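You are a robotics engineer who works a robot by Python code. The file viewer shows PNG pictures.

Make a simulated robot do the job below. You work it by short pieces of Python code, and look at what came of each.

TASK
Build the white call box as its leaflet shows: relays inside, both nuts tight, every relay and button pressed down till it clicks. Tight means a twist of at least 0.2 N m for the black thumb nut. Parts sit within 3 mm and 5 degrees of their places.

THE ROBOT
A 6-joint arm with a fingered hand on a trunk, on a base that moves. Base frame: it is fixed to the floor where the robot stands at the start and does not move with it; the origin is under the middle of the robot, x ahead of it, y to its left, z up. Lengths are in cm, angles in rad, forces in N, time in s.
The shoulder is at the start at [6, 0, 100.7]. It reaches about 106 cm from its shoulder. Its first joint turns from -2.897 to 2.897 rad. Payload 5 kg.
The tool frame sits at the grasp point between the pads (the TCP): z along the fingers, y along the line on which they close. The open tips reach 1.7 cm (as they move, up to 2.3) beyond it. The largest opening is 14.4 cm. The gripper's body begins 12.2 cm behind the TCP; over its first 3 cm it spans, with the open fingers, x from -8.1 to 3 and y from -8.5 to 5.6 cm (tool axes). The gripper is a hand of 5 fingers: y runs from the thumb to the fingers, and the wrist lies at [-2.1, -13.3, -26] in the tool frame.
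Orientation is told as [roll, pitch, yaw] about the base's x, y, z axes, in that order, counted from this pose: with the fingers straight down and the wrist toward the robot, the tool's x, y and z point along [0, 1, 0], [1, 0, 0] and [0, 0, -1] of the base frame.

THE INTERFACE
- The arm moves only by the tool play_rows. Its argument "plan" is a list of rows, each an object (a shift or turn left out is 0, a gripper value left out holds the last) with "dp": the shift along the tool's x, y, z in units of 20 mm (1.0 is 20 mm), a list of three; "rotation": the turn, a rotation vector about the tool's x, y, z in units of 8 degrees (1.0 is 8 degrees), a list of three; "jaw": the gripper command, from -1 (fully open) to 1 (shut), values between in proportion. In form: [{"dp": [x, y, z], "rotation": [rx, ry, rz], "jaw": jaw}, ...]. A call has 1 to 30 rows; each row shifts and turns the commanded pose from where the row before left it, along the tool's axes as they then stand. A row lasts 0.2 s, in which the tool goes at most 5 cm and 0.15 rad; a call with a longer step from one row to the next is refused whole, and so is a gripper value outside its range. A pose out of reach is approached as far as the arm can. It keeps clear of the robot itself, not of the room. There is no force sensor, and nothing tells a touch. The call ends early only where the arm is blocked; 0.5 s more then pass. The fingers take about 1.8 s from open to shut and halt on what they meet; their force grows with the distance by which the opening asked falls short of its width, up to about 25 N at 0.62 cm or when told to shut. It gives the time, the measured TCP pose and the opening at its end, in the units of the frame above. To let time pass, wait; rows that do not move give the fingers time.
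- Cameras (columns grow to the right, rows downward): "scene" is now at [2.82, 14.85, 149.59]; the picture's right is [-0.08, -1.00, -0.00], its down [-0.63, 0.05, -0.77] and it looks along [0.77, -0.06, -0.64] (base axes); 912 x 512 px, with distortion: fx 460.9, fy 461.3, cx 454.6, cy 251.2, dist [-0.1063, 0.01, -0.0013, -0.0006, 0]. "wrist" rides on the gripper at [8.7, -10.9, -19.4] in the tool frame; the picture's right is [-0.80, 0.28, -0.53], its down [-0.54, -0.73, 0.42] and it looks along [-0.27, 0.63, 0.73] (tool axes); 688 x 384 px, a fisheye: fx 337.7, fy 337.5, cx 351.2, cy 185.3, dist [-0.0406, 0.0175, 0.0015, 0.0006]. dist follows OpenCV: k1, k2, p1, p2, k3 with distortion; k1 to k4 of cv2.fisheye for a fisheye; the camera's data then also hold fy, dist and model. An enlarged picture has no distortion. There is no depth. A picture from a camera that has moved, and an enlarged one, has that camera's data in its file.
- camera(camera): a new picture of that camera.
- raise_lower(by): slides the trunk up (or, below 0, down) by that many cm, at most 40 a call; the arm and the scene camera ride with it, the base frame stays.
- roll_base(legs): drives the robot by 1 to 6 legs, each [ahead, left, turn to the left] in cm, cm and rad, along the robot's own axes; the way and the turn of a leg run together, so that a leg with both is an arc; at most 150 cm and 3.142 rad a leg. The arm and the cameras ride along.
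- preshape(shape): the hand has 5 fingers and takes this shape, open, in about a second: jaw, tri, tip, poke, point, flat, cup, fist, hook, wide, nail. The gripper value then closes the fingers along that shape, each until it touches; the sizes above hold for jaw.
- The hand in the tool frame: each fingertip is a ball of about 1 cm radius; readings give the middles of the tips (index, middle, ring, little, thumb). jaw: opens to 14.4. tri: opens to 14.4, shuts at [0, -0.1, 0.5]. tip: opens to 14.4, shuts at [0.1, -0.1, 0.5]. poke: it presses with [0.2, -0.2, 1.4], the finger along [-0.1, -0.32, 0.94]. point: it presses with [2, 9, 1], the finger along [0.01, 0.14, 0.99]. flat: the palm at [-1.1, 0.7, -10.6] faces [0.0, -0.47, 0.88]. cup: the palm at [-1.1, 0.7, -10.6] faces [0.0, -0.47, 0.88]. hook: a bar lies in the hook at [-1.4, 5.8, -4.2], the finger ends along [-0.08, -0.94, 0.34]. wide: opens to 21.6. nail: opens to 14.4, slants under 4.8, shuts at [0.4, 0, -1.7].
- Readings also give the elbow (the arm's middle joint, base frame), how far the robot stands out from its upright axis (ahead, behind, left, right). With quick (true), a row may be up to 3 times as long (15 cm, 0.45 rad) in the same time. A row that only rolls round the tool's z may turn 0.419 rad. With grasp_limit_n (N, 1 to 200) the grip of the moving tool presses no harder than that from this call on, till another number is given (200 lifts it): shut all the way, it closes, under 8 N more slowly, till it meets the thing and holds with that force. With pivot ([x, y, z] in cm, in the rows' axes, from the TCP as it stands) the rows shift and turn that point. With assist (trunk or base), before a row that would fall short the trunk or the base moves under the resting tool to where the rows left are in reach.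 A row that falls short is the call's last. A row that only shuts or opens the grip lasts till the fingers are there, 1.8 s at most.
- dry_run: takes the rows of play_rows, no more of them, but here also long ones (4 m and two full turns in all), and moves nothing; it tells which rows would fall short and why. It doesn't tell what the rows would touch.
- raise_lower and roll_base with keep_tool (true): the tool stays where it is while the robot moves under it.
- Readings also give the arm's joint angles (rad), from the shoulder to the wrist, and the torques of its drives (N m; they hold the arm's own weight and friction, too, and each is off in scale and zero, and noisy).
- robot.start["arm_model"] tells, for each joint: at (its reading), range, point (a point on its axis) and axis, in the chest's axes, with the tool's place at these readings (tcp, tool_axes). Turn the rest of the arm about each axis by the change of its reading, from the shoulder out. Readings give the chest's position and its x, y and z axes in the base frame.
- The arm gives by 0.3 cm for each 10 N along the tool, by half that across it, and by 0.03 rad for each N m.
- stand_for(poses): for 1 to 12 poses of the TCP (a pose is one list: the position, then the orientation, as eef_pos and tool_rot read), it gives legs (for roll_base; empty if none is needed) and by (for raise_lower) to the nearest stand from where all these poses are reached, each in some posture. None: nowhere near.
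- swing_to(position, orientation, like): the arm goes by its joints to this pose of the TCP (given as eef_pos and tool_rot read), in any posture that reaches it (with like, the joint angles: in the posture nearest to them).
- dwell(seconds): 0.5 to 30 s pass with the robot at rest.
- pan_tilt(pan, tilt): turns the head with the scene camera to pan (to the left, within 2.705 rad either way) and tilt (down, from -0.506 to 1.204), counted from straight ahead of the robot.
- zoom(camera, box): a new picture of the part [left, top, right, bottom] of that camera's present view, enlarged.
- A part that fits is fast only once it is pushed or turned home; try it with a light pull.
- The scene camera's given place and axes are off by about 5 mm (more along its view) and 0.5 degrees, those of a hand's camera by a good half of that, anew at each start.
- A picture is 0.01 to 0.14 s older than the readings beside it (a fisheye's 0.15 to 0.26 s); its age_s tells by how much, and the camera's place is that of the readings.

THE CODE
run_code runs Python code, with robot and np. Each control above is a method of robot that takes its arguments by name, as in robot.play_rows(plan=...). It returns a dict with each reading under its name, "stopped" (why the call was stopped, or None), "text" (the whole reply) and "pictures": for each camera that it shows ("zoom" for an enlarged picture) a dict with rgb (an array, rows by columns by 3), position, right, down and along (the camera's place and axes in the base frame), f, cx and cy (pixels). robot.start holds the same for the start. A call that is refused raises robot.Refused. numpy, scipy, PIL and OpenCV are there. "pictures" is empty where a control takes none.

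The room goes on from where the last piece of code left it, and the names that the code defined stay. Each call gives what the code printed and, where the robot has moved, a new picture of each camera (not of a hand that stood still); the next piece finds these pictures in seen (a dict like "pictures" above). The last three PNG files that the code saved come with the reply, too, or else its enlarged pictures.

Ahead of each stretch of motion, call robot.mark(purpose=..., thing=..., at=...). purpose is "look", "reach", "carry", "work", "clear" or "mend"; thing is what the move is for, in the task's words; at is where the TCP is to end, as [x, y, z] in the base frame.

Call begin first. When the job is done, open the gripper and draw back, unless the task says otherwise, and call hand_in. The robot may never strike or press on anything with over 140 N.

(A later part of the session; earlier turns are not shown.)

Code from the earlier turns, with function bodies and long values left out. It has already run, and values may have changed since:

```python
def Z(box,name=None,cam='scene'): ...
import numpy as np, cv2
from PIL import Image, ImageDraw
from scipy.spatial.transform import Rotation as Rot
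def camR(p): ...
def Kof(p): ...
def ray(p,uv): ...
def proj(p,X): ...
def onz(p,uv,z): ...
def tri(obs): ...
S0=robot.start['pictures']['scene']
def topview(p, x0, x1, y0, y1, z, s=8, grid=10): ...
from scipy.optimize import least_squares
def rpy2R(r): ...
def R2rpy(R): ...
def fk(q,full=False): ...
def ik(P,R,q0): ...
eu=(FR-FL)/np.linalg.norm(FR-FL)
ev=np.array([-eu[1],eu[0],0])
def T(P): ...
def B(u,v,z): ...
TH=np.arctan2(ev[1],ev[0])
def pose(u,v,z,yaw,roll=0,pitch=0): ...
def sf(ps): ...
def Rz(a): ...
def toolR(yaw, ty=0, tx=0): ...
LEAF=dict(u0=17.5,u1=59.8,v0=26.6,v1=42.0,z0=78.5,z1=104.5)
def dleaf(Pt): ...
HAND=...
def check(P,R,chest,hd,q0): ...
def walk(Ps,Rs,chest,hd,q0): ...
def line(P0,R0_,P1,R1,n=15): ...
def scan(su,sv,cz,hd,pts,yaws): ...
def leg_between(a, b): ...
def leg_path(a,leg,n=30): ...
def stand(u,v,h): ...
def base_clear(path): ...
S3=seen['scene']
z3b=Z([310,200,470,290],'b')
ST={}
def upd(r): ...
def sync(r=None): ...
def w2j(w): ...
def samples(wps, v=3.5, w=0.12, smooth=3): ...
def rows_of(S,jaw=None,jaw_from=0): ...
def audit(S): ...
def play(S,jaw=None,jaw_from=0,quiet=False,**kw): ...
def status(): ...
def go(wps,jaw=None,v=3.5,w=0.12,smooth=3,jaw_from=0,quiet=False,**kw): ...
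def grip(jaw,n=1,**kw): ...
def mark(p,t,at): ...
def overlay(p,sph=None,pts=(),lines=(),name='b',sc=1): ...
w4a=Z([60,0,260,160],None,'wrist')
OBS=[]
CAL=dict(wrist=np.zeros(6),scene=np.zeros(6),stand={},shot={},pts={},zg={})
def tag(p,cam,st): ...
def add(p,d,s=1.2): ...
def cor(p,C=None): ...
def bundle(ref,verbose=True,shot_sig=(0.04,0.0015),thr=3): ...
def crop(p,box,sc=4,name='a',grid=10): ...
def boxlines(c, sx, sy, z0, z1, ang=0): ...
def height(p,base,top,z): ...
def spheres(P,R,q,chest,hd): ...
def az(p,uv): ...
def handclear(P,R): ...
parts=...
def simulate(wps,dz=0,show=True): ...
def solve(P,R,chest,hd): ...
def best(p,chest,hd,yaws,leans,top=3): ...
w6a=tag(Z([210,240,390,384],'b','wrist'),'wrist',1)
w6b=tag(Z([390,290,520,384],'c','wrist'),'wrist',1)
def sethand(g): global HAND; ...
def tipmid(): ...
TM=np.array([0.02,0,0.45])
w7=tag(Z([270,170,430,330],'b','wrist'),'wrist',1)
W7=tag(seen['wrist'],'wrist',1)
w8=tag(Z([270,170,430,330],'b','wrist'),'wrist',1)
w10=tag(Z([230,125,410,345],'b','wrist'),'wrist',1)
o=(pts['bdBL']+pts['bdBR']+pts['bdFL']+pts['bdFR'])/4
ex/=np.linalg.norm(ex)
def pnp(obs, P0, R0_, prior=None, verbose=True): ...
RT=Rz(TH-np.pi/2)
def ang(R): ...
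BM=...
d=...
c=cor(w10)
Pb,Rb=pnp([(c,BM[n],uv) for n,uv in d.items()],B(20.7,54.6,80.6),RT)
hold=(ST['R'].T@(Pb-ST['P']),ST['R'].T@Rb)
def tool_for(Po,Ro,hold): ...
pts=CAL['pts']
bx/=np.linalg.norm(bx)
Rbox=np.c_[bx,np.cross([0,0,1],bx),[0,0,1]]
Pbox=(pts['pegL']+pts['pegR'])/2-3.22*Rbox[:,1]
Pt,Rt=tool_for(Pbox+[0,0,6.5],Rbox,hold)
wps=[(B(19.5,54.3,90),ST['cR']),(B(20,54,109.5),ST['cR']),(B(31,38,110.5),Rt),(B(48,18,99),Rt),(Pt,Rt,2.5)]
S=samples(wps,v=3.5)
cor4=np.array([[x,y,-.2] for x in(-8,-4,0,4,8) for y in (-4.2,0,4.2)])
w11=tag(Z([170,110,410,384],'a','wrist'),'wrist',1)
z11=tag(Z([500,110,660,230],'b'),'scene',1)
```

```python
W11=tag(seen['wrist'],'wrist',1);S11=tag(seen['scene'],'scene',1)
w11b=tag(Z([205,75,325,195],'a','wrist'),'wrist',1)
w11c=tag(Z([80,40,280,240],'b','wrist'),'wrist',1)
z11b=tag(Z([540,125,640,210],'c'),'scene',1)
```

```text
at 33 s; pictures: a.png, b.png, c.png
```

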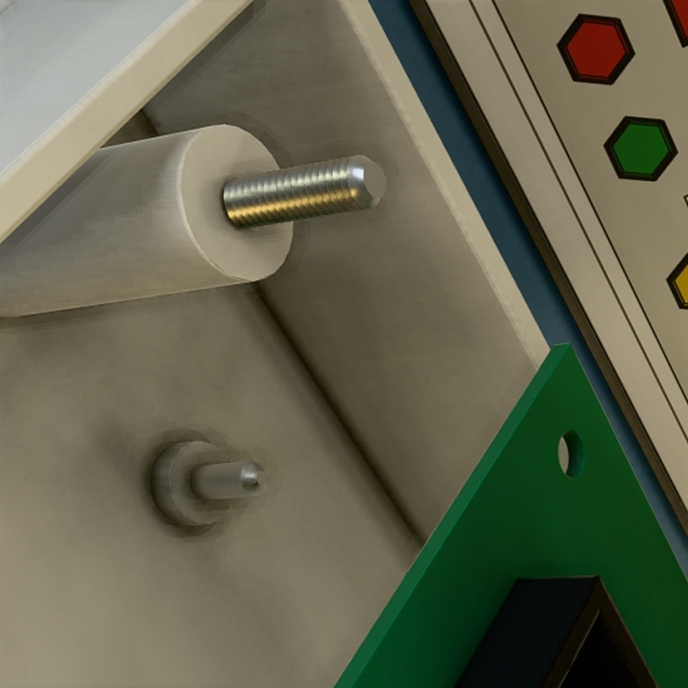

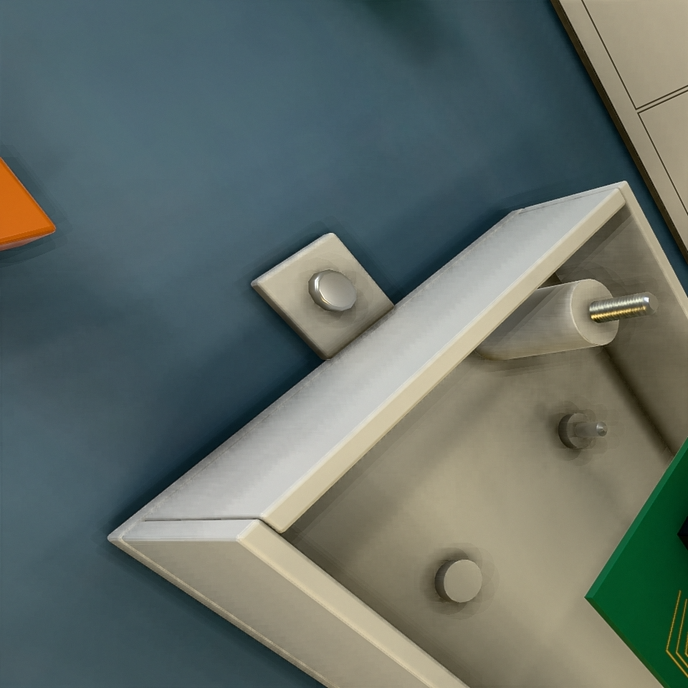

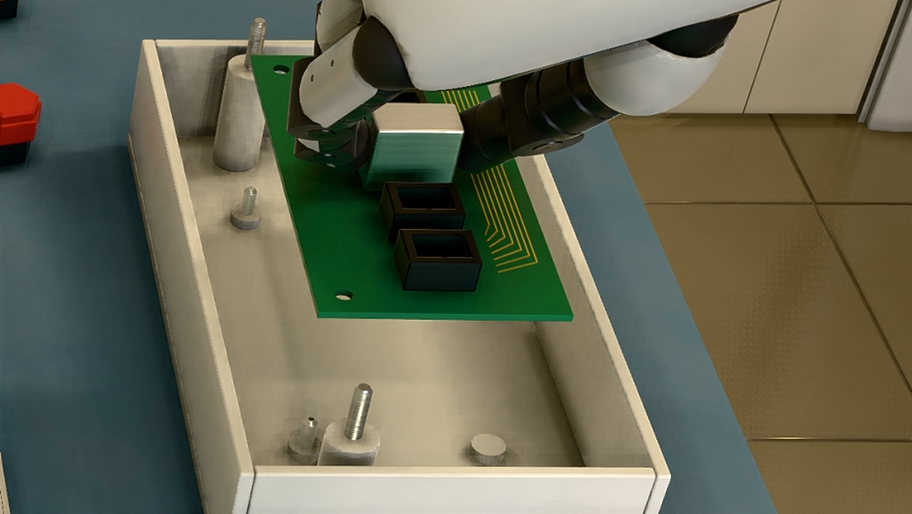

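```python
OBS[:]=[o for o in OBS if not(o[1] is W7)]
add(w11b,dict(pegL=(256,479),studL=(375,182),holeL_3=(572,454),bdBL_3=(570,343),s1A_3=(598,576)),2.0)
add(w11c,dict(pegL=(603,429),studL=(651,303),padL=(462,581),screwL=(336,290),boxFLt=(237,540),boxBLt=(627,180),bdFL_3=(597,597)),1.5)
add(w11,dict(padL=(157,253),padR=(370,452),boxFRt=(472,612),holeR_3=(538,340),bdFR_3=(496,517),canB_3=(502,343)),1.2)
add(z11b,dict(pegL=(311,419),pegR=(250,189),studL=(364,386),studR=(260,19),padL=(488,444),boxBRt=(142,39),holeL_3=(344,295),holeR_3=(281,69),bdBL_3=(317,313),bdFL_3=(573,315.5),s1A_3=(409,260)),1.2)
add(z11,dict(boxBLt=(340,402),boxFLt=(646,402),screwL=(480,488),rh=(177,138)),1.2)
C,D=bundle(1)
for n in 'pegL pegR padL padR studL studR holeL_3 holeR_3 bdBL_3 bdFL_3 boxBLt boxFLt boxBRt boxFRt'.split(): print(n,T(C['pts'][n]))
for k,v in C['shot'].items(): print(k[0],v[:3],v[3:]*1000)
```

```text
rms 0.6868298864819353
wrist [-0.17 -0.11  0.57] [-3.33  1.84  2.31] +- [0.13 0.06 0.17] [1.71 1.72 1.57]
scene [-0.07 -0.19 -0.33] [ 0.14 -6.24 -6.94] +- [0.15 0.19 0.17] [1.77 1.97 1.63]
stands {0: array([ 0.09,  0.02, -0.94])}
zg {'board': (np.float64(78.08), np.float64(0.23)), 'btn': (np.float64(80.33), np.float64(0.21)), 'can': (np.float64(80.56), np.float64(0.23)), 'nut': (np.float64(79.47), np.float64(0.24)), 'pad': (np.float64(78.84), np.float64(0.22)), 'peg': (np.float64(79.91), np.float64(0.22)), 'rim': (np.float64(82.68), np.float64(0.22)), 'sock': (np.float64(79.23), np.float64(0.23)), 'stud': (np.float64(84.66), np.float64(0.21))}
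  outlier boxFLt scene [323. 417.] [5.37 3.22]
  outlier boxBLt wrist [179. 338.] [-5.69 -0.78]
pegL [45.07 17.35 79.91]
pegR [59.1  17.46 79.91]
padL [45.1  10.96 78.84]
padR [59.13 11.05 78.84]
studL [40.88 17.12 84.65]
studR [63.32 17.27 84.66]
holeL_3 [44.97 17.2  85.27]
holeR_3 [59.06 17.17 85.13]
bdBL_3 [44.02 18.25 85.24]
bdFL_3 [43.95  9.85 85.31]
boxBLt [38.89 21.04 82.68]
boxFLt [38.94  7.18 82.68]
boxBRt [65.26 21.22 82.67]
boxFRt [65.3   7.31 82.68]
scene [ 0.  0. -0.] [ 0.05  0.8  -0.03]
scene [-0.01 -0.   -0.  ] [ 0.58 -0.54  0.38]
scene [ 0.   -0.    0.01] [-0.43 -0.12  0.22]
scene [ 0.  0. -0.] [-0.54 -0.06 -0.55]
scene [-0.  0. -0.] [-0.11 -0.32  0.18]
scene [ 0. -0.  0.] [ 0.46  0.09 -0.38]
wrist [ 0.   -0.01  0.  ] [ 0.62 -0.    0.19]
wrist [-0.02  0.01 -0.01] [-1.36 -0.49  0.16]
wrist [ 0. -0.  0.] [-0.66  1.76 -1.17]
wrist [-0.04  0.01 -0.  ] [ 0.61 -3.53  0.68]
wrist [ 0.26 -0.    0.01] [-0.19  2.65  0.35]
wrist [-0.02 -0.01 -0.  ] [ 0.6  -0.58 -0.07]
at 33 s; pictures: none, as the robot has not moved
```

```python
a=Z([170,110,410,384],None,'wrist')
g=lambda p:cv2.cvtColor(p['rgb'],cv2.COLOR_RGB2GRAY).astype(np.float32)
print(cv2.phaseCorrelate(g(a)[200:600,0:330],g(w11)[200:600,0:330]),a['position'],w11['position'],a['age_s'],w11['age_s'],W11['position'])
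print(cv2.phaseCorrelate(g(a)[100:330,340:470],g(w11)[100:330,340:470]))
print([ (k[1:4],np.round(v,3)) for k,v in CAL['shot'].items() if abs(v[0])>0.1], w7['position'],w8['position'])
```

```text
((0.0005044250736432332, 0.008405051486704451), 0.9833305960761176) [ 50.65 -28.61  97.36] [ 50.65 -28.61  97.36] 0.235 0.235 [ 50.65 -28.61  97.36]
((0.4970475928685687, -0.011886096060564455), 0.9923409188823935)
[((np.float64(76.95), np.float64(14.57), np.float64(90.44)), array([ 0.26, -0.  ,  0.01, -0.  ,  0.  ,  0.  ]))] [76.97 13.57 93.48] [76.95 14.57 90.44]
at 33 s; pictures: 080_zoom.png
```

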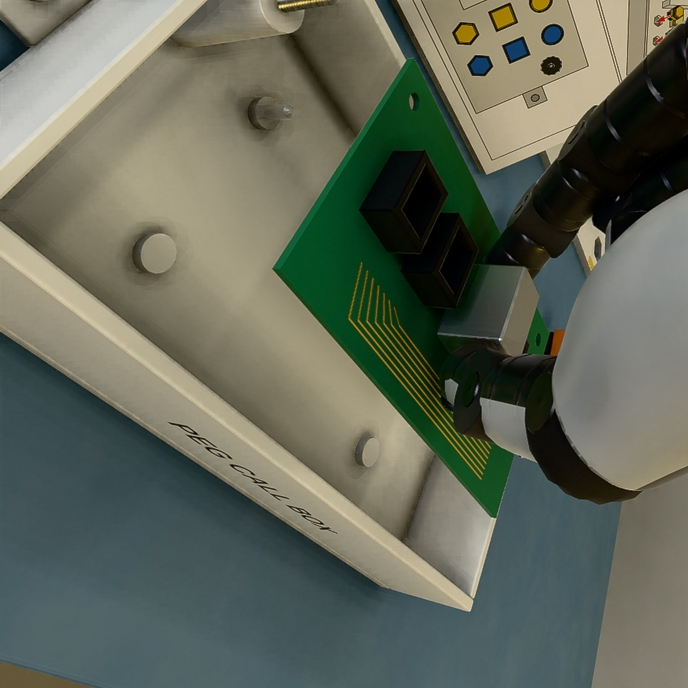

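```python
OBS[:]=[o for o in OBS if not(o[1] is w8)]
def go(wps,jaw=None,v=3.5,w=0.12,smooth=3,jaw_from=0,quiet=False,still=0,**kw):
    S=samples(wps,v,w,smooth);S=S+[S[-1]]*still
    return play(S,jaw,jaw_from,quiet,**kw)
def moved(Po,Ro,Pd,Rd):
    Q=Rd@Ro.T;return Pd+Q@(ST['cP']-Po),Q@ST['cR']
def boxframe():
    pts=CAL['pts'];bx=(pts['pegR']-pts['pegL'])+(pts['padR']-pts['padL'])+(pts['studR']-pts['studL']);bx[2]=0;bx/=np.linalg.norm(bx);Rbox=np.c_[bx,np.cross([0,0,1],bx),[0,0,1]]
    Pbox=(pts['pegL']+pts['pegR'])/2-3.22*Rbox[:,1];Pbox[2]=CAL['zg']['pad']+0.18
    return Pbox,Rbox
Pbox,Rbox=boxframe()
ob=[(cor(o[1]),BM[o[0][:-2]],o[2]) for o in OBS if o[0].endswith('_3')]
Pb,Rb=pnp(ob,B(52,14,85.2),RT);print(T(Pb),ang(Rb),T(Pbox),ang(Rbox))
Pt,Rt=moved(Pb,Rb,Pbox+[0,0,1.55],Rbox)
wps=[(Pt+[0,0,2.0],Rt,1.8),(Pt,Rt,1.0)]
print(audit(samples(wps)))
mark('carry','circuit board',Pt-[0,0,1.55])
r=go(wps,still=2)
w12=tag(Z([230,110,400,350],'a','wrist'),'wrist',1)
w12b=tag(Z([255,105,345,195],'b','wrist'),'wrist',1)
z12=tag(Z([540,135,640,215],'c'),'scene',1)
```

```text
pnp rms 1.23 sd [0.02 0.01 0.02] [0.11 0.21 0.11]
[52.02 13.99 85.16] [ 0.09  0.6  -0.26] [52.11 14.19 79.02] [0.  0.  0.4]
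{'e': np.float64(0.0), 'm': np.float64(0.07), 'q5': np.float64(1.37), 'dq': np.float64(0.02), 'leaf': (np.float64(9.6), 'hand15'), 'wall': (np.float64(39.6), 'elbow'), 'q': array([ 0.36,  0.78,  0.  ,  1.1 ,  0.56,  1.37, -2.93]), 'n': 6}
t 34.4 T [52.02 13.94 82.49] err [-0.09  0.05 -0.25] rot [ 1. -6. -2.] gap 2.34 q [ 0.36  0.77  0.    1.12  0.57  1.37 -2.94] tq [0.19, -32.42, -0.26, -14.29, 2.76, 1.51, 0.07]
at 34 s; pictures: scene, wrist, a.png, b.png, c.png
```

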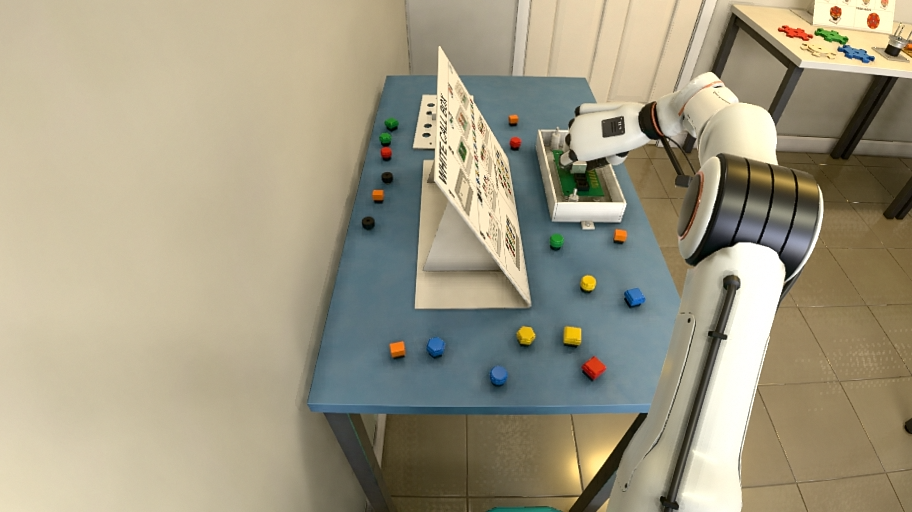

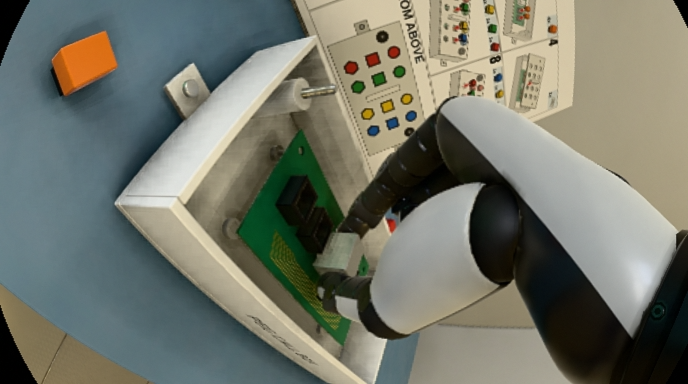

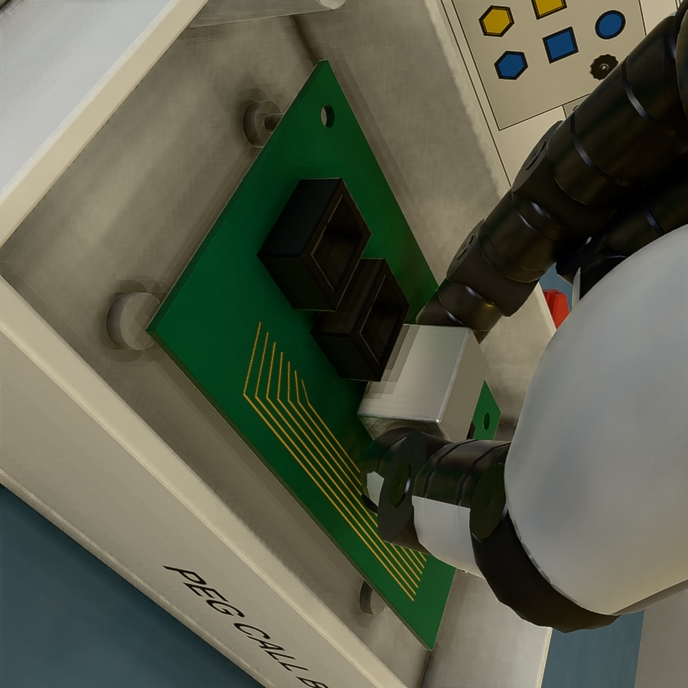

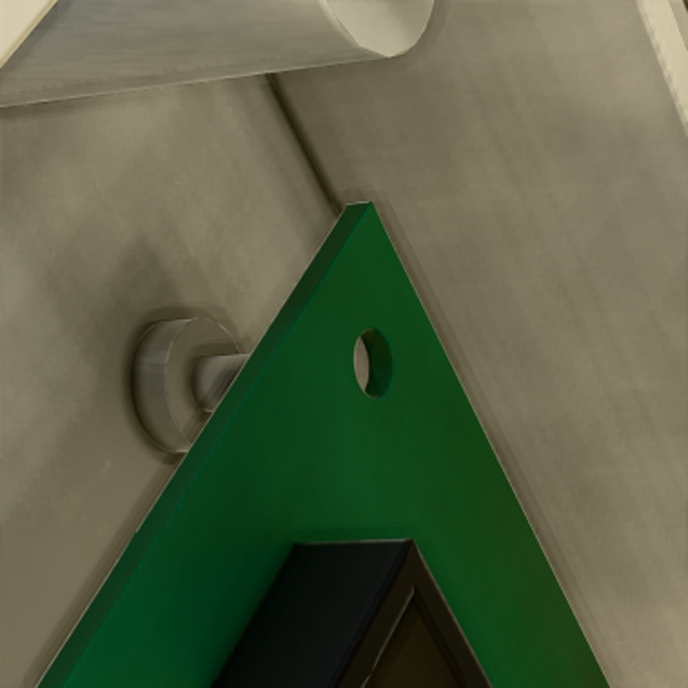

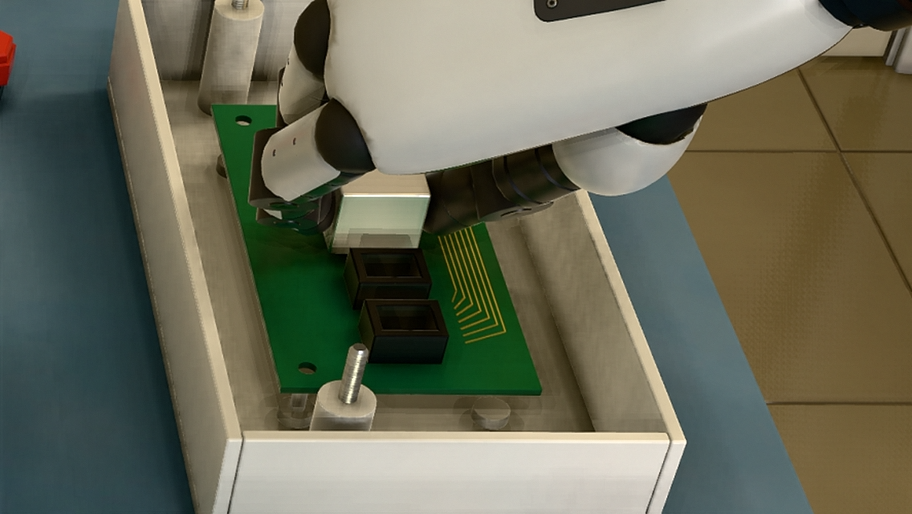

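```python
w12c=tag(Z([100,20,340,260],'a','wrist'),'wrist',1)
add(w12b,dict(holeL_4=(373,362),bdBL_4=(373,202),s1A_4=(412,540)),2.5)
add(w12,dict(holeL_4=(328,116),holeR_4=(487,420),bdFL_4=(156,330),bdFR_4=(433,651),canB_4=(444,421),padL=(137,321)),1.3)
add(z12,dict(holeL_4=(307,368),holeR_4=(243.5,120.5),bdBL_4=(281,389),bdFL_4=(541,391),bdBR_4=(211,104),s1A_4=(372,331),studL=(358,347),padL=(491,409),boxBLt=(227,440),boxFLt=(687,440),canB_4=(431,194)),1.3)
```

```text
at 34 s; pictures: a.png
```

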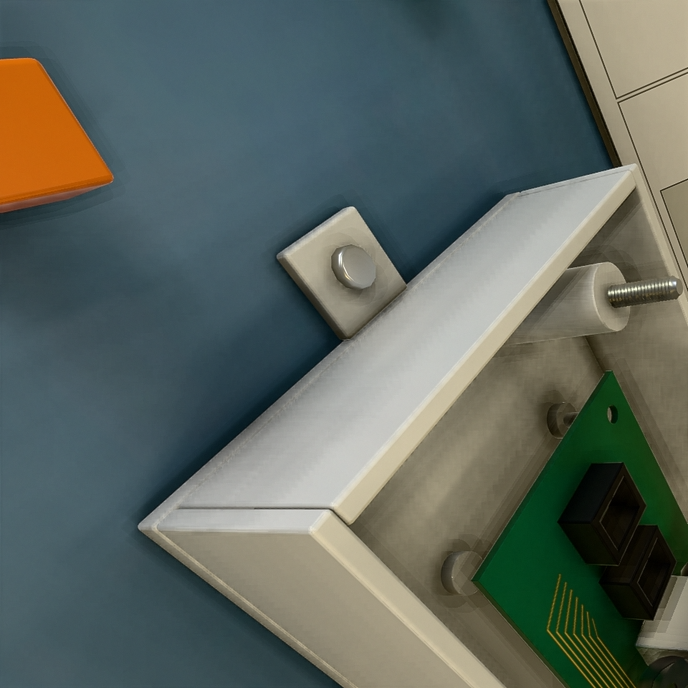

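```python
add(w12c,dict(studL=(680,287),screwL=(359,266),boxFLt=(309,530),boxBLt=(637,163),padL=(468,573),holeL_4=(612,414),bdFL_4=(478,582)),1.5)
C,D=bundle(1)
for n in 'pegL pegR holeL_4 holeR_4 bdBL_4 bdFL_4'.split(): print(n,T(C['pts'][n]))
Pbox,Rbox=boxframe()
ob=[(cor(o[1]),BM[o[0][:-2]],o[2]) for o in OBS if o[0].endswith('_4')]
Pb,Rb=pnp(ob,B(52,14,80.5),RT);print(T(Pb),ang(Rb),T(Pbox),ang(Rbox))
pg=C['pts']['pegL']
overlay(cor(w12b),lines=[[pg-[0,0,1.07],pg+[0,0,.6]]],pts=[pg,pg-[0,0,1.07]],name='a')
```

```text
rms 0.6577734148942089
wrist [-0.14 -0.11  0.55] [-4.01  1.07  3.89] +- [0.13 0.06 0.17] [1.67 1.58 1.5 ]
scene [-0.08 -0.22 -0.32] [ 0.12 -5.9  -4.61] +- [0.15 0.19 0.17] [1.68 1.92 1.55]
stands {0: array([-0.  ,  0.05, -1.43])}
zg {'board': (np.float64(78.18), np.float64(0.23)), 'btn': (np.float64(80.32), np.float64(0.21)), 'can': (np.float64(80.65), np.float64(0.22)), 'nut': (np.float64(79.51), np.float64(0.24)), 'pad': (np.float64(78.77), np.float64(0.21)), 'peg': (np.float64(79.86), np.float64(0.21)), 'rim': (np.float64(82.62), np.float64(0.2)), 'sock': (np.float64(79.34), np.float64(0.23)), 'stud': (np.float64(84.61), np.float64(0.2))}
  outlier boxFLt scene [323. 417.] [5.82 3.62]
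  outlier boxBLt wrist [179. 338.] [-6.46 -0.94]
pegL [45.07 17.28 79.86]
pegR [59.1  17.37 79.85]
holeL_4 [44.94 17.29 80.63]
holeR_4 [58.82 17.35 80.76]
bdBL_4 [43.96 18.29 80.63]
bdFL_4 [43.99  9.92 80.55]
pnp rms 1.56 sd [0.02 0.01 0.01] [0.09 0.14 0.09]
[52.01 14.13 80.62] [ 0.34 -0.27  0.22] [52.1  14.11 78.95] [0.   0.   0.28]
at 34 s; pictures: a.png
```

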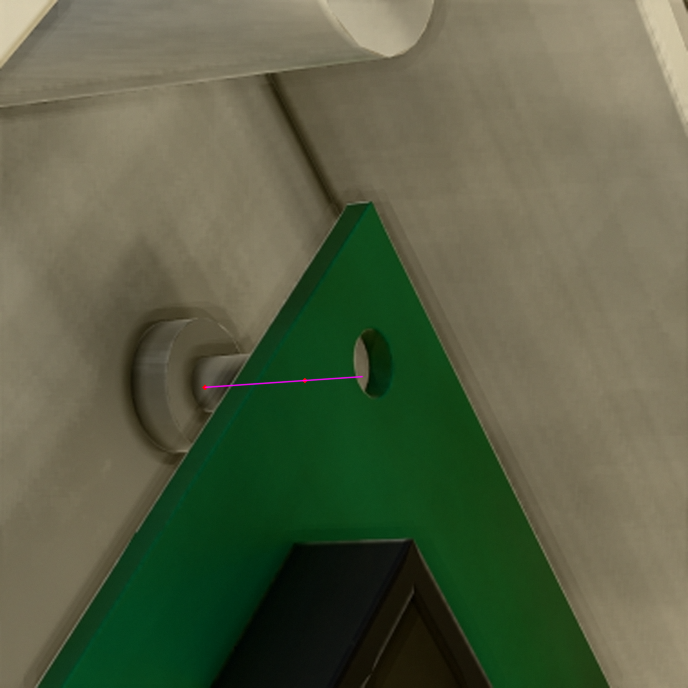

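```python
Pt,Rt=moved(Pb,Rb,Pbox+0.02*eu,Rbox)
mark('carry','circuit board',Pt)
r=go([(Pt+[0,0,1.3],Rt,0.4),(Pt+[0,0,0.05],Rt,0.4)],still=1)
w13=tag(Z([230,110,400,350],'a','wrist'),'wrist',1)
z13=tag(Z([540,135,640,215],'c'),'scene',1)
```

```text
t 36.1 T [52.18 13.98 81.02] err [-0.04  0.05 -0.11] rot [-2. -7. -2.] gap 2.35 q [ 0.36  0.78  0.    1.12  0.58  1.35 -2.95] tq [0.57, -31.52, -0.27, -13.77, 2.46, 1.54, 0.05]
at 36 s; pictures: scene, wrist, a.png, c.png
```

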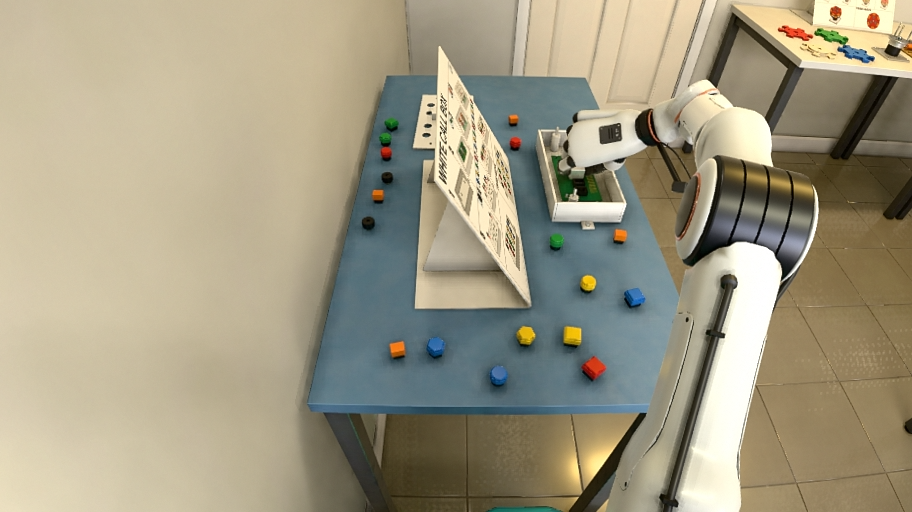

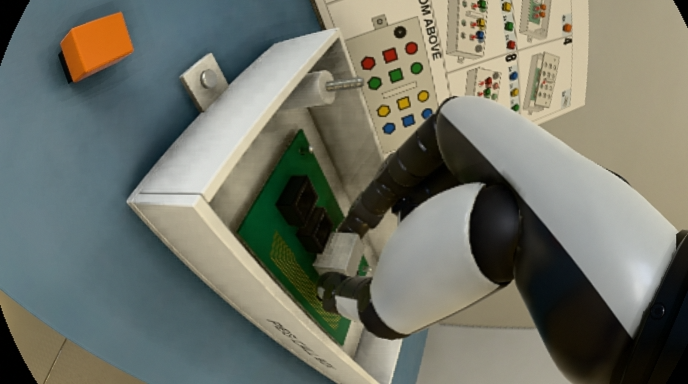

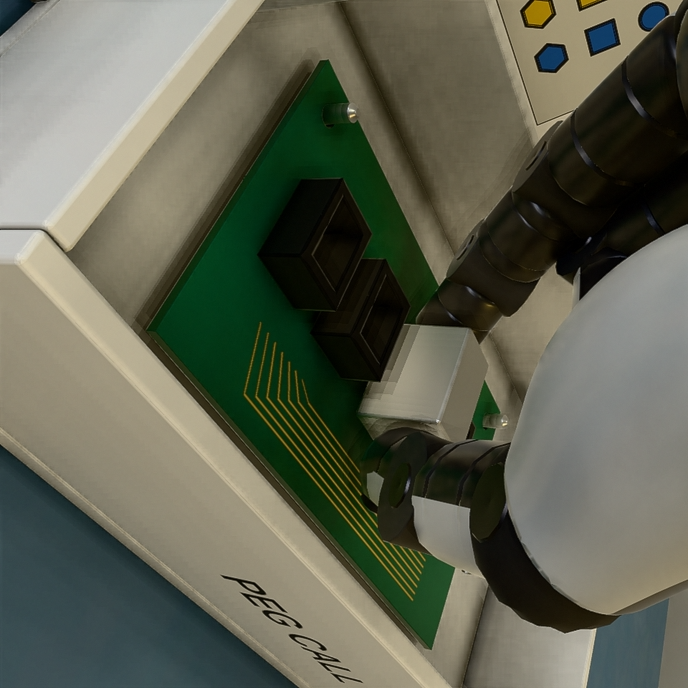

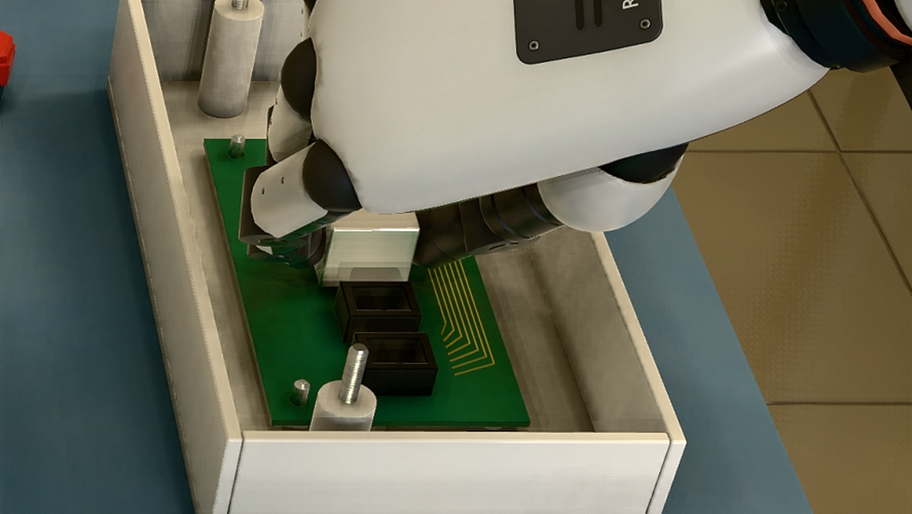

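```python
z14=tag(Z([345,160,425,240],'a'),'scene',1)
crop(z3b,(370,130,480,230),6,'b')
crop(w6b,(330,400,450,520),6,'c')
```

```text
at 36 s; pictures: a.png, b.png, c.png
```

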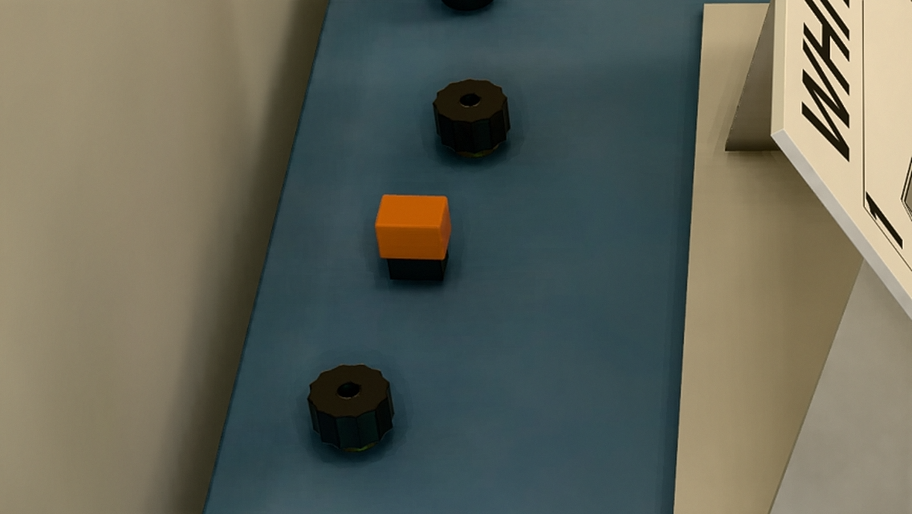

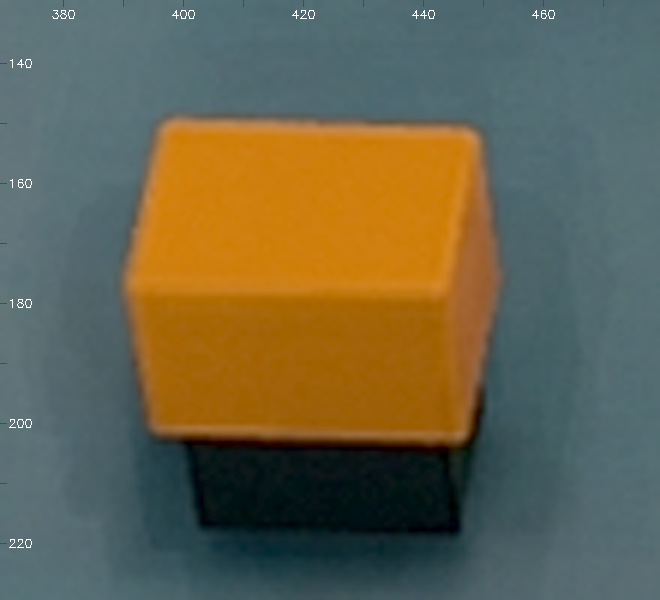

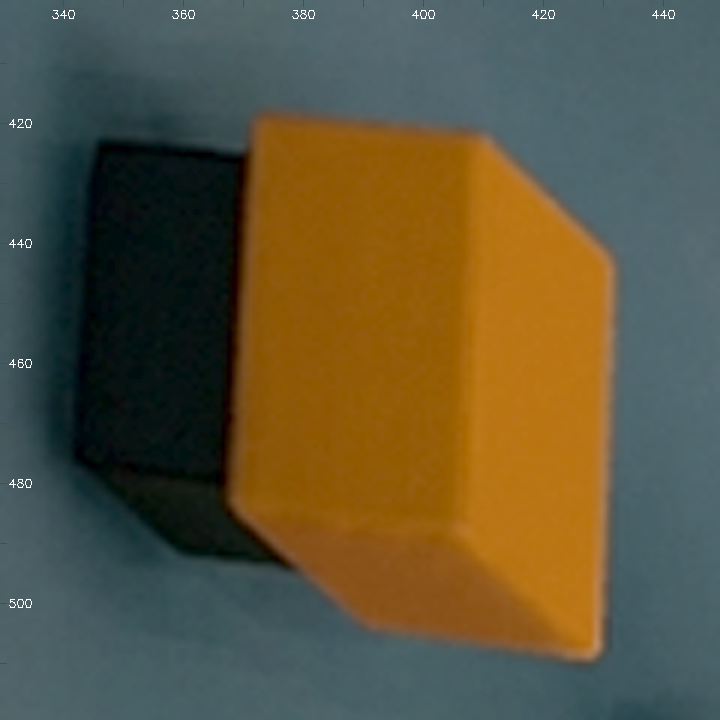

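```python
src6=r'''
from scipy.spatial import ConvexHull
def cmask(rgb,col):
    im=cv2.GaussianBlur(rgb,(0,0),0.7);h,s,v=[x.astype(float) for x in cv2.split(cv2.cvtColor(im,cv2.COLOR_RGB2HSV))]
    r,g,b=[x.astype(float) for x in cv2.split(im)]
    if col=='orange': m=(h>=4)&(h<=23)&(s>135)&(r-b>48)&(r>1.35*g)
    elif col=='red': m=((h<=9)|(h>=170))&(s>130)&(r-g>32)
    elif col=='yellow': m=(h>=19)&(h<=36)&(s>150)&(r-b>50)
    elif col=='green': m=(h>=45)&(h<=80)&(s>125)&(g-b>18)&(g>36)
    elif col=='blue': m=(h>=99)&(h<=120)&(s>165)&(b-r>42)
    return m.astype(np.uint8)
def contour(p,col,V):
    m=cmask(p['rgb'],col);uv=proj(p,V);hull=cv2.convexHull(uv.astype(np.float32)).astype(np.int32)
    roi=np.zeros_like(m);cv2.fillConvexPoly(roi,hull,1)
    m=cv2.morphologyEx(m,cv2.MORPH_CLOSE,np.ones((3,3),np.uint8))
    n,lab=cv2.connectedComponents(m);cnt=np.bincount(lab[(roi>0)&(m>0)],minlength=n)
    if cnt.max()==0: return None
    m=(lab==cnt.argmax()).astype(np.uint8)
    c=max(cv2.findContours(m,cv2.RETR_EXTERNAL,cv2.CHAIN_APPROX_NONE)[0],key=len)
    ch=cv2.convexHull(c);c=c[:,0].astype(float)
    # keep the points on the convex outline (drops bites by fingers and glints)
    keep=np.array([cv2.pointPolygonTest(ch,(float(x),float(y)),True)<1.6 for x,y in c])
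    H,W=m.shape;keep&=(c[:,0]>1)&(c[:,1]>1)&(c[:,0]<W-2)&(c[:,1]<H-2)
    c=c[keep];return c[::max(1,len(c)//150)]
def hulld(uv,c):
    e=ConvexHull(uv).equations;return (c@e[:,:2].T+e[:,2]).max(1)+0.5
def ngon(n,across,a0=0):
    r=across/2/np.cos(np.pi/n);a=a0+(np.arange(n)+.5)*2*np.pi/n;return np.c_[r*np.cos(a),r*np.sin(a)]
def prism(poly,z0,z1): return np.r_[np.c_[poly,np.full(len(poly),z0)],np.c_[poly,np.full(len(poly),z1)]]
def rect(a,b): return np.array([[a,b],[-a,b],[-a,-b],[a,-b]])/2
def rbox(a,b,z0,z1,r=0.08):
    c=r*0.586
    return np.r_[prism(rect(a,b-2*c),z0+c,z1-c),prism(rect(a-2*c,b),z0+c,z1-c),prism(rect(a-2*c,b-2*c),z0,z1)]
def fitpart(views,col,model,P0,R0_,sig,dims=None,dsig=None,show=None,verbose=True):
    # model(dims)->vertices; sig: prior sd of (du,dv,dz,rx,ry,rz); views: corrected pictures
    dims=np.array(dims if dims is not None else [],float);nd=len(dims)
    def V(x):
        R=Rot.from_rotvec(x[3:6]).as_matrix()@R0_
        return P0+x[:3]+model(dims+x[6:])@R.T
    x=np.zeros(6+nd);sg=np.r_[sig,dsig if nd else []]
    cs=[contour(p,col,V(x)) for p in views];vs=[(p,c) for p,c in zip(views,cs) if c is not None and len(c)>8]
    if not vs: print('no contour');return None
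    def res(x,f):
        r=[]
        for p,c in vs:
            d=hulld(proj(p,V(x)),c)/f
            d=np.where(d<0,-np.sqrt(np.log1p(d*d)),np.sign(d)*np.sqrt(2*(np.sqrt(1+d*d)-1)))*f
            r.append(d*np.sqrt(30/len(c)))
        return np.r_[np.concatenate(r),x/sg]
    for f in (20,4,1.2): s=least_squares(res,x,args=(f,),x_scale=np.minimum(sg,0.1));x=s.x
    sd=np.sqrt(np.diag(np.linalg.inv(s.jac.T@s.jac)))
    P=P0+x[:3];R=Rot.from_rotvec(x[3:6]).as_matrix()@R0_
    med=[round(float(np.median(abs(hulld(proj(p,V(x)),c)))),2) for p,c in vs]
    if verbose: print(col,'at',T(P),'ang',ang(R),'med px',med,'sd',sd[:3],np.degrees(sd[3:6]),('dims',dims+x[6:]) if nd and max(dsig)>1e-3 else '')
    if show:
        ims=[]
        for p,c in vs:
            uv=proj(p,V(x));m=uv.mean(0);rad=max(np.ptp(uv,axis=0))*0.95;k=400/(2*rad)
            M=np.array([[k,0,200-k*m[0]],[0,k,200-k*m[1]]]);im=cv2.warpAffine(p['rgb'],M,(400,400),flags=cv2.INTER_CUBIC)
            h=uv[ConvexHull(uv).vertices]@M[:,:2].T+M[:,2];cv2.polylines(im,[(h*16).astype(np.int32)],True,(255,0,255),1,cv2.LINE_AA,4)
            ims.append(im)
        Image.fromarray(np.hstack(ims[:4])).save(show+'.png')
    return P,R,dims+x[6:],float(np.mean(med))
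'''
open('lib6.py','w').write(src6); exec(src6)
relay_m=lambda d: rbox(d[0],d[1],-d[2],0)     # origin at the top's middle; x narrow, y long
TZ=77.95
R3=fitpart([cor(z3b),cor(z14),cor(w6b)],'orange',relay_m,B(44.3,55.6,80.5),RT,[1,1,1,1e-4,1e-4,.5],[1.6,2.2,1.5],[.3,.3,.3],show='a')
R1=fitpart([cor(w4a),cor(w6a),cor(tag(Z([380,325,460,370]),'scene',1))],'orange',relay_m,B(8,48,80.5),RT@Rz(.1),[1,1,1,1e-4,1e-4,.5],[1.6,2.2,1.5],[.3,.3,.3],show='b')
P=R3[0];c=cor(w6b)
print('stem corners',[T(tri([(c,a),(cor(z3b),b)])[0]) for a,b in [((345.5,423),(402.5,217)),((342,476),(446,218))]])
print('nut',T(CAL['pts']['nutA']),T(CAL['pts']['nutB']),T(onz(cor(z14),(349,390),79.51)),T(onz(cor(z14),(471,100),79.51)))
print('nut dia',np.linalg.norm(onz(cor(z14),(308,395),79.5)-onz(cor(z14),(392,395),79.5)))
```

```text
orange at [44.8  55.96 80.28] ang [ 0.    0.   -1.12] med px [0.8, 0.68, 0.56] sd [0.02 0.03 0.03] [0.01 0.01 0.76] ('dims', array([1.62, 2.09, 1.38]))
orange at [ 8.4  48.4  80.44] ang [ 0.    0.   15.12] med px [0.84, 1.24, 0.46] sd [0.01 0.01 0.03] [0.01 0.01 0.32] ('dims', array([1.53, 2.09, 1.61]))
stem corners [array([44.47, 56.9 , 77.74]), array([44.36, 55.18, 77.79])]
nut [37.16 56.97 79.51] [51.75 54.96 79.51] [37.03 56.9  79.51] [51.6  54.87 79.51]
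nut dia 2.536174698963872
at 36 s; pictures: a.png, b.png
```

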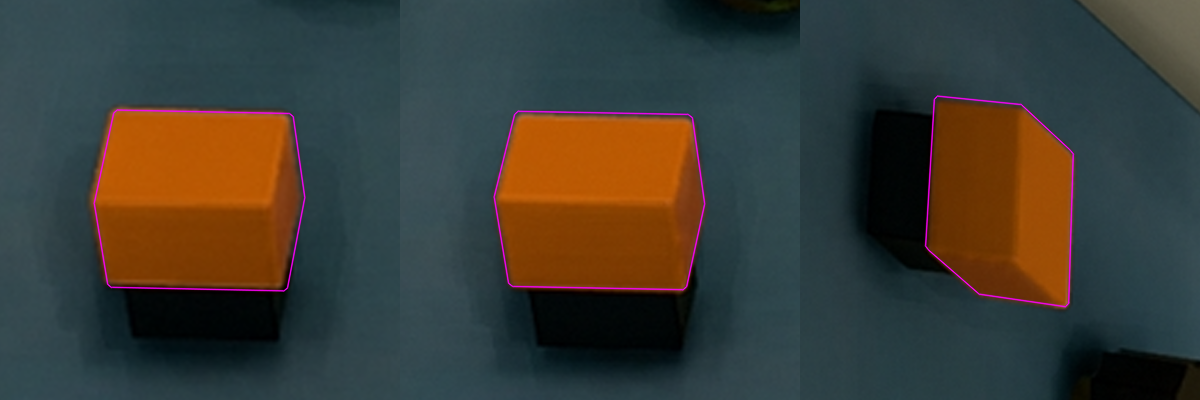

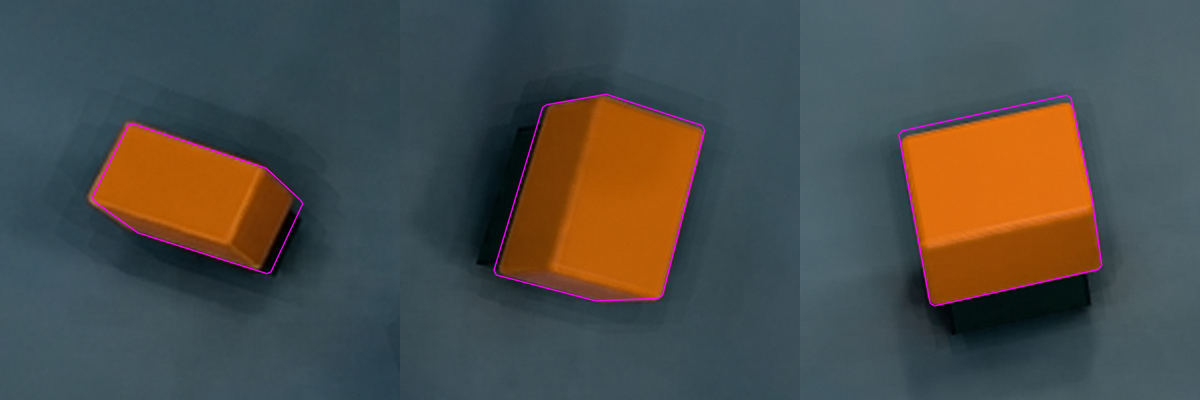

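```python
WALL=63.0;LEAF.update(u0=17.3,u1=60.2,v0=27.4,v1=42.9,z0=77.9,z1=104.2)
print('leaf top',T(tri([(cor(S3),(437,238)),(cor(S0),(496,172))])[0]),T(tri([(cor(S3),(440,95)),(cor(S0),(650,134))])[0]),T(tri([(cor(z14),(772,135)),(cor(S0),(496,172)),(cor(z3b),(721,217))])[0]))
def handclear(P,R):
    C=np.array([c for c,r in HAND]+[(-2.1,-13.3,-26)]);r=np.array([r for c,r in HAND]+[5.0])
    Ct=T(P+C@R.T)
    tz=(Ct[:,2]-r-80.4);tz[[11,12,13,14]]=9
    return min((dleaf(Ct)-r).min(),(WALL-Ct[:,1]-r).min(),tz.min()+1.0)
parts.update(nutA=(37.1,56.95,79.55),relay=(44.8,55.96,80.05),nutB=(51.7,54.9,79.55),red=(60,55.9,80.1))
sethand(3.2)
for cz in (90.7,100,106):
    print('trunk',cz)
    for yaws in ([-91],[-100],[-110],[-80],[-72],[-60]):
        best(parts['relay'],B(-31.2,23.6,cz),ST['hd'],yaws,np.arange(-0.7,0.7,0.03),1)
    sethand(3.8)
    for n in ('nutA','nutB'):
        print('  ',n)
        best(parts[n],B(-31.2,23.6,cz),ST['hd'],range(-135,-85,5),np.arange(-0.7,0.7,0.04),1)
        best(parts[n],B(-31.2,23.6,cz),ST['hd'],range(-80,-10,5),np.arange(-0.7,0.7,0.04),1)
    sethand(3.2)
```

```text
leaf top [ 17.26  42.4  104.44] [ 59.82  43.46 104.14] [ 17.3   42.49 104.31]
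trunk 90.7
    0.2 yaw -91 lean 0.20 leaf 0.2 fore wall 0.4 cam [ 1.4  -0.38  0.59  0.52] 1.17
    -0.2 yaw -100 lean 0.29 leaf -0.2 fore wall 0.6 cam [ 1.46 -0.49  0.54  0.83] 1.11
    -0.3 yaw -110 lean 0.38 leaf -0.3 fore wall 0.6 cam [ 1.52 -0.69  0.51  1.23] 1.04
    0.3 yaw -80 lean 0.11 leaf 0.3 fore wall 0.7 cam [ 1.35 -0.27  0.62  0.19] 1.22
    0.7 yaw -72 lean 0.02 leaf 0.9 fore wall 0.7 cam [ 1.31 -0.25  0.65 -0.  ] 1.25
    1.2 yaw -60 lean -0.10 leaf 1.2 fore wall 1.2 hand6 [ 1.3  -0.2   0.65 -0.28] 1.27
   nutA
    1.4 yaw -125 lean 0.62 leaf 2.3 fore wall 1.4 cam [ 1.92 -1.48  0.47  2.46] 0.54
    0.7 yaw -65 lean -0.02 leaf 1.3 fore wall 0.7 cam [ 1.59 -0.22  0.53 -0.04] 0.97
   nutB
    -0.1 yaw -130 lean 0.50 leaf -0.1 fore wall 0.5 cam [ 1.32 -0.99  0.68  1.73] 1.24
    0.6 yaw -55 lean -0.30 leaf 0.6 fore wall 0.6 hand6 [ 1.04 -0.39  0.71 -0.35] 1.0
trunk 100
    0.4 yaw -91 lean 0.20 leaf 0.8 fore wall 0.4 cam [ 1.46 -0.44  0.39  0.69] 1.1
    0.5 yaw -100 lean 0.29 leaf 0.5 fore wall 0.6 cam [ 1.52 -0.63  0.35  1.08] 1.05
    0.6 yaw -110 lean 0.38 leaf 0.6 fore wall 0.6 cam [ 1.58 -0.94  0.35  1.59] 0.99
    0.7 yaw -80 lean 0.11 leaf 1.0 fore wall 0.7 cam [ 1.42 -0.26  0.42  0.29] 1.15
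    0.9 yaw -72 lean 0.05 leaf 0.9 wrist wall 1.3 cam [ 1.39 -0.15  0.44  0.02] 1.18
    1.4 yaw -60 lean -0.07 leaf 1.4 fore wall 1.4 hand6 [ 1.37 -0.08  0.45 -0.28] 1.19
   nutA
    1.4 yaw -125 lean 0.62 leaf 2.2 fore wall 1.4 cam [ 1.94 -1.94  0.47  2.96] 0.04
    1.1 yaw -65 lean 0.02 leaf 1.1 fore wall 1.4 cam [ 1.66 -0.06  0.3  -0.06] 0.91
   nutB
    0.9 yaw -135 lean 0.58 leaf 1.4 fore wall 0.9 cam [ 1.41 -1.34  0.57  2.29] 0.71
    1.4 yaw -60 lean -0.18 leaf 1.7 fore wall 1.4 cam [ 1.07 -0.28  0.57 -0.24] 1.04
trunk 106
    0.4 yaw -91 lean 0.20 leaf 1.1 fore wall 0.4 cam [ 1.47 -0.55  0.28  0.86] 1.09
    0.6 yaw -100 lean 0.29 leaf 0.8 fore wall 0.6 cam [ 1.52 -0.83  0.26  1.34] 1.04
    0.6 yaw -110 lean 0.38 leaf 1.0 fore wall 0.6 cam [ 1.58 -1.23  0.29  1.92] 0.99
    0.7 yaw -80 lean 0.11 leaf 1.0 wrist wall 0.7 cam [ 1.43 -0.29  0.31  0.38] 1.14
    0.9 yaw -72 lean 0.05 leaf 0.9 wrist wall 1.3 cam [ 1.4  -0.13  0.32  0.07] 1.16
    1.4 yaw -60 lean -0.07 leaf 1.4 wrist wall 1.4 hand6 [ 1.39 -0.03  0.33 -0.27] 1.18
   nutA
    1.4 yaw -125 lean 0.62 leaf 2.2 fore wall 1.4 cam [ 1.93 -2.19  0.52 -3.08] -0.08
    1.2 yaw -65 lean 0.02 leaf 1.2 wrist wall 1.4 cam [ 1.67 -0.02  0.18 -0.04] 0.9
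   nutB
    1.5 yaw -135 lean 0.62 leaf 1.5 fore wall 1.5 cam [ 1.43 -1.61  0.52  2.63] 0.37
    1.5 yaw -60 lean -0.14 leaf 1.5 fore wall 1.9 hand6 [ 1.08 -0.18  0.47 -0.26] 1.04
at 36 s; pictures: none, as the robot has not moved
```

```python
mark('clear','circuit board',ST['P']+[0,0,10])
grip(w2j(4.0),grasp_limit_n=15)
r=robot.raise_lower(by=10);upd(r);ST['cP']=ST['cP']+[0,0,10];status()
z15=tag(Z([530,160,630,240],'a'),'scene',1)
sethand(3.4)
Rg=toolR(np.radians(-80),0.125);Pg=B(44.8,55.96,80.3-0.5)-Rg@TM
wps=[(B(48,24,108),toolR(-0.5,-0.3)),(B(45,40,112),toolR(-1.05,0.0)),(B(44.5,52.5,108),Rg),(B(44.5,53.5,95),Rg),(Pg+[0,0,4]-1.0*ev,Rg,2.5)]
S=samples(wps);print(audit(S));print(robot.dry_run(plan=rows_of(S)[:30])['text'])
simulate(wps+[(Pg,Rg)])
```

```text
grip gap 4.27 tips [0.02, 3.26, 0.59] [0.04, -3.23, 0.41] None
t 39.5 T [52.1  14.03 90.78] err [-0.02  0.14 -0.35] rot [-0. -5.  1.] gap 4.19 q [ 0.36  0.79  0.    1.12  0.58  1.35 -2.95] tq [0.47, -32.55, -0.24, -13.62, 2.53, 1.56, 0.11]
{'e': np.float64(0.0), 'm': np.float64(0.11), 'q5': np.float64(0.47), 'dq': np.float64(0.2), 'leaf': (np.float64(1.1), 'hand5'), 'wall': (np.float64(2.1), 'cam'), 'q': array([-0.39,  0.65,  0.  ,  1.43, -0.2 ,  0.47,  0.2 ]), 'n': 25}
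every row is in reach
fingertips at the last pose, as now bent (base frame): [[105.2, -22.3, 83.7], [101.4, -20.3, 90.7], [99.2, -21.1, 91.6], [97.5, -21.9, 92.2], [101.9, -16.9, 83.8]]
   [ 48.  24. 108.] {'e': np.float64(0.0), 'm': np.float64(0.24), 'q5': np.float64(1.25), 'dq': np.float64(0.2), 'leaf': (14.0, 'hand15'), 'wall': (31.7, 'hand6'), 'n': 6} [ 0.14  0.53  0.    1.03  0.18  1.33 -1.81]
   [ 45.  40. 112.] {'e': np.float64(0.0), 'm': np.float64(0.98), 'q5': np.float64(1.24), 'dq': np.float64(0.17), 'leaf': (6.3, 'hand13'), 'wall': (18.0, 'hand6'), 'n': 6} [-0.13  0.47  0.    1.01 -0.08  1.25 -0.8 ]
   [ 44.5  52.5 108. ] {'e': np.float64(0.0), 'm': np.float64(1.02), 'q5': np.float64(1.06), 'dq': np.float64(0.19), 'leaf': (4.9, 'hand12'), 'wall': (4.5, 'cam'), 'n': 4} [-0.35  0.49  0.    1.09 -0.3   1.06 -0.06]
   [44.5 53.5 95. ] {'e': np.float64(0.0), 'm': np.float64(1.14), 'q5': np.float64(0.7), 'dq': np.float64(0.1), 'leaf': (1.8, 'hand8'), 'wall': (3.5, 'cam'), 'n': 4} [-0.37  0.53  0.    1.35 -0.21  0.7   0.08]
   [44.81 54.89 84.24] {'e': np.float64(0.0), 'm': np.float64(1.14), 'q5': np.float64(0.47), 'dq': np.float64(0.05), 'leaf': (1.1, 'hand5'), 'wall': (2.1, 'cam'), 'n': 5} [-0.39  0.65  0.    1.43 -0.2   0.47  0.2 ]
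   [44.81 55.89 80.24] {'e': np.float64(0.0), 'm': np.float64(1.13), 'q5': np.float64(0.4), 'dq': np.float64(0.04), 'leaf': (0.6, 'wrist'), 'wall': (1.1, 'cam'), 'n': 2} [-0.4   0.71  0.    1.43 -0.22  0.4   0.27]
at 39 s; pictures: scene, wrist, a.png
```

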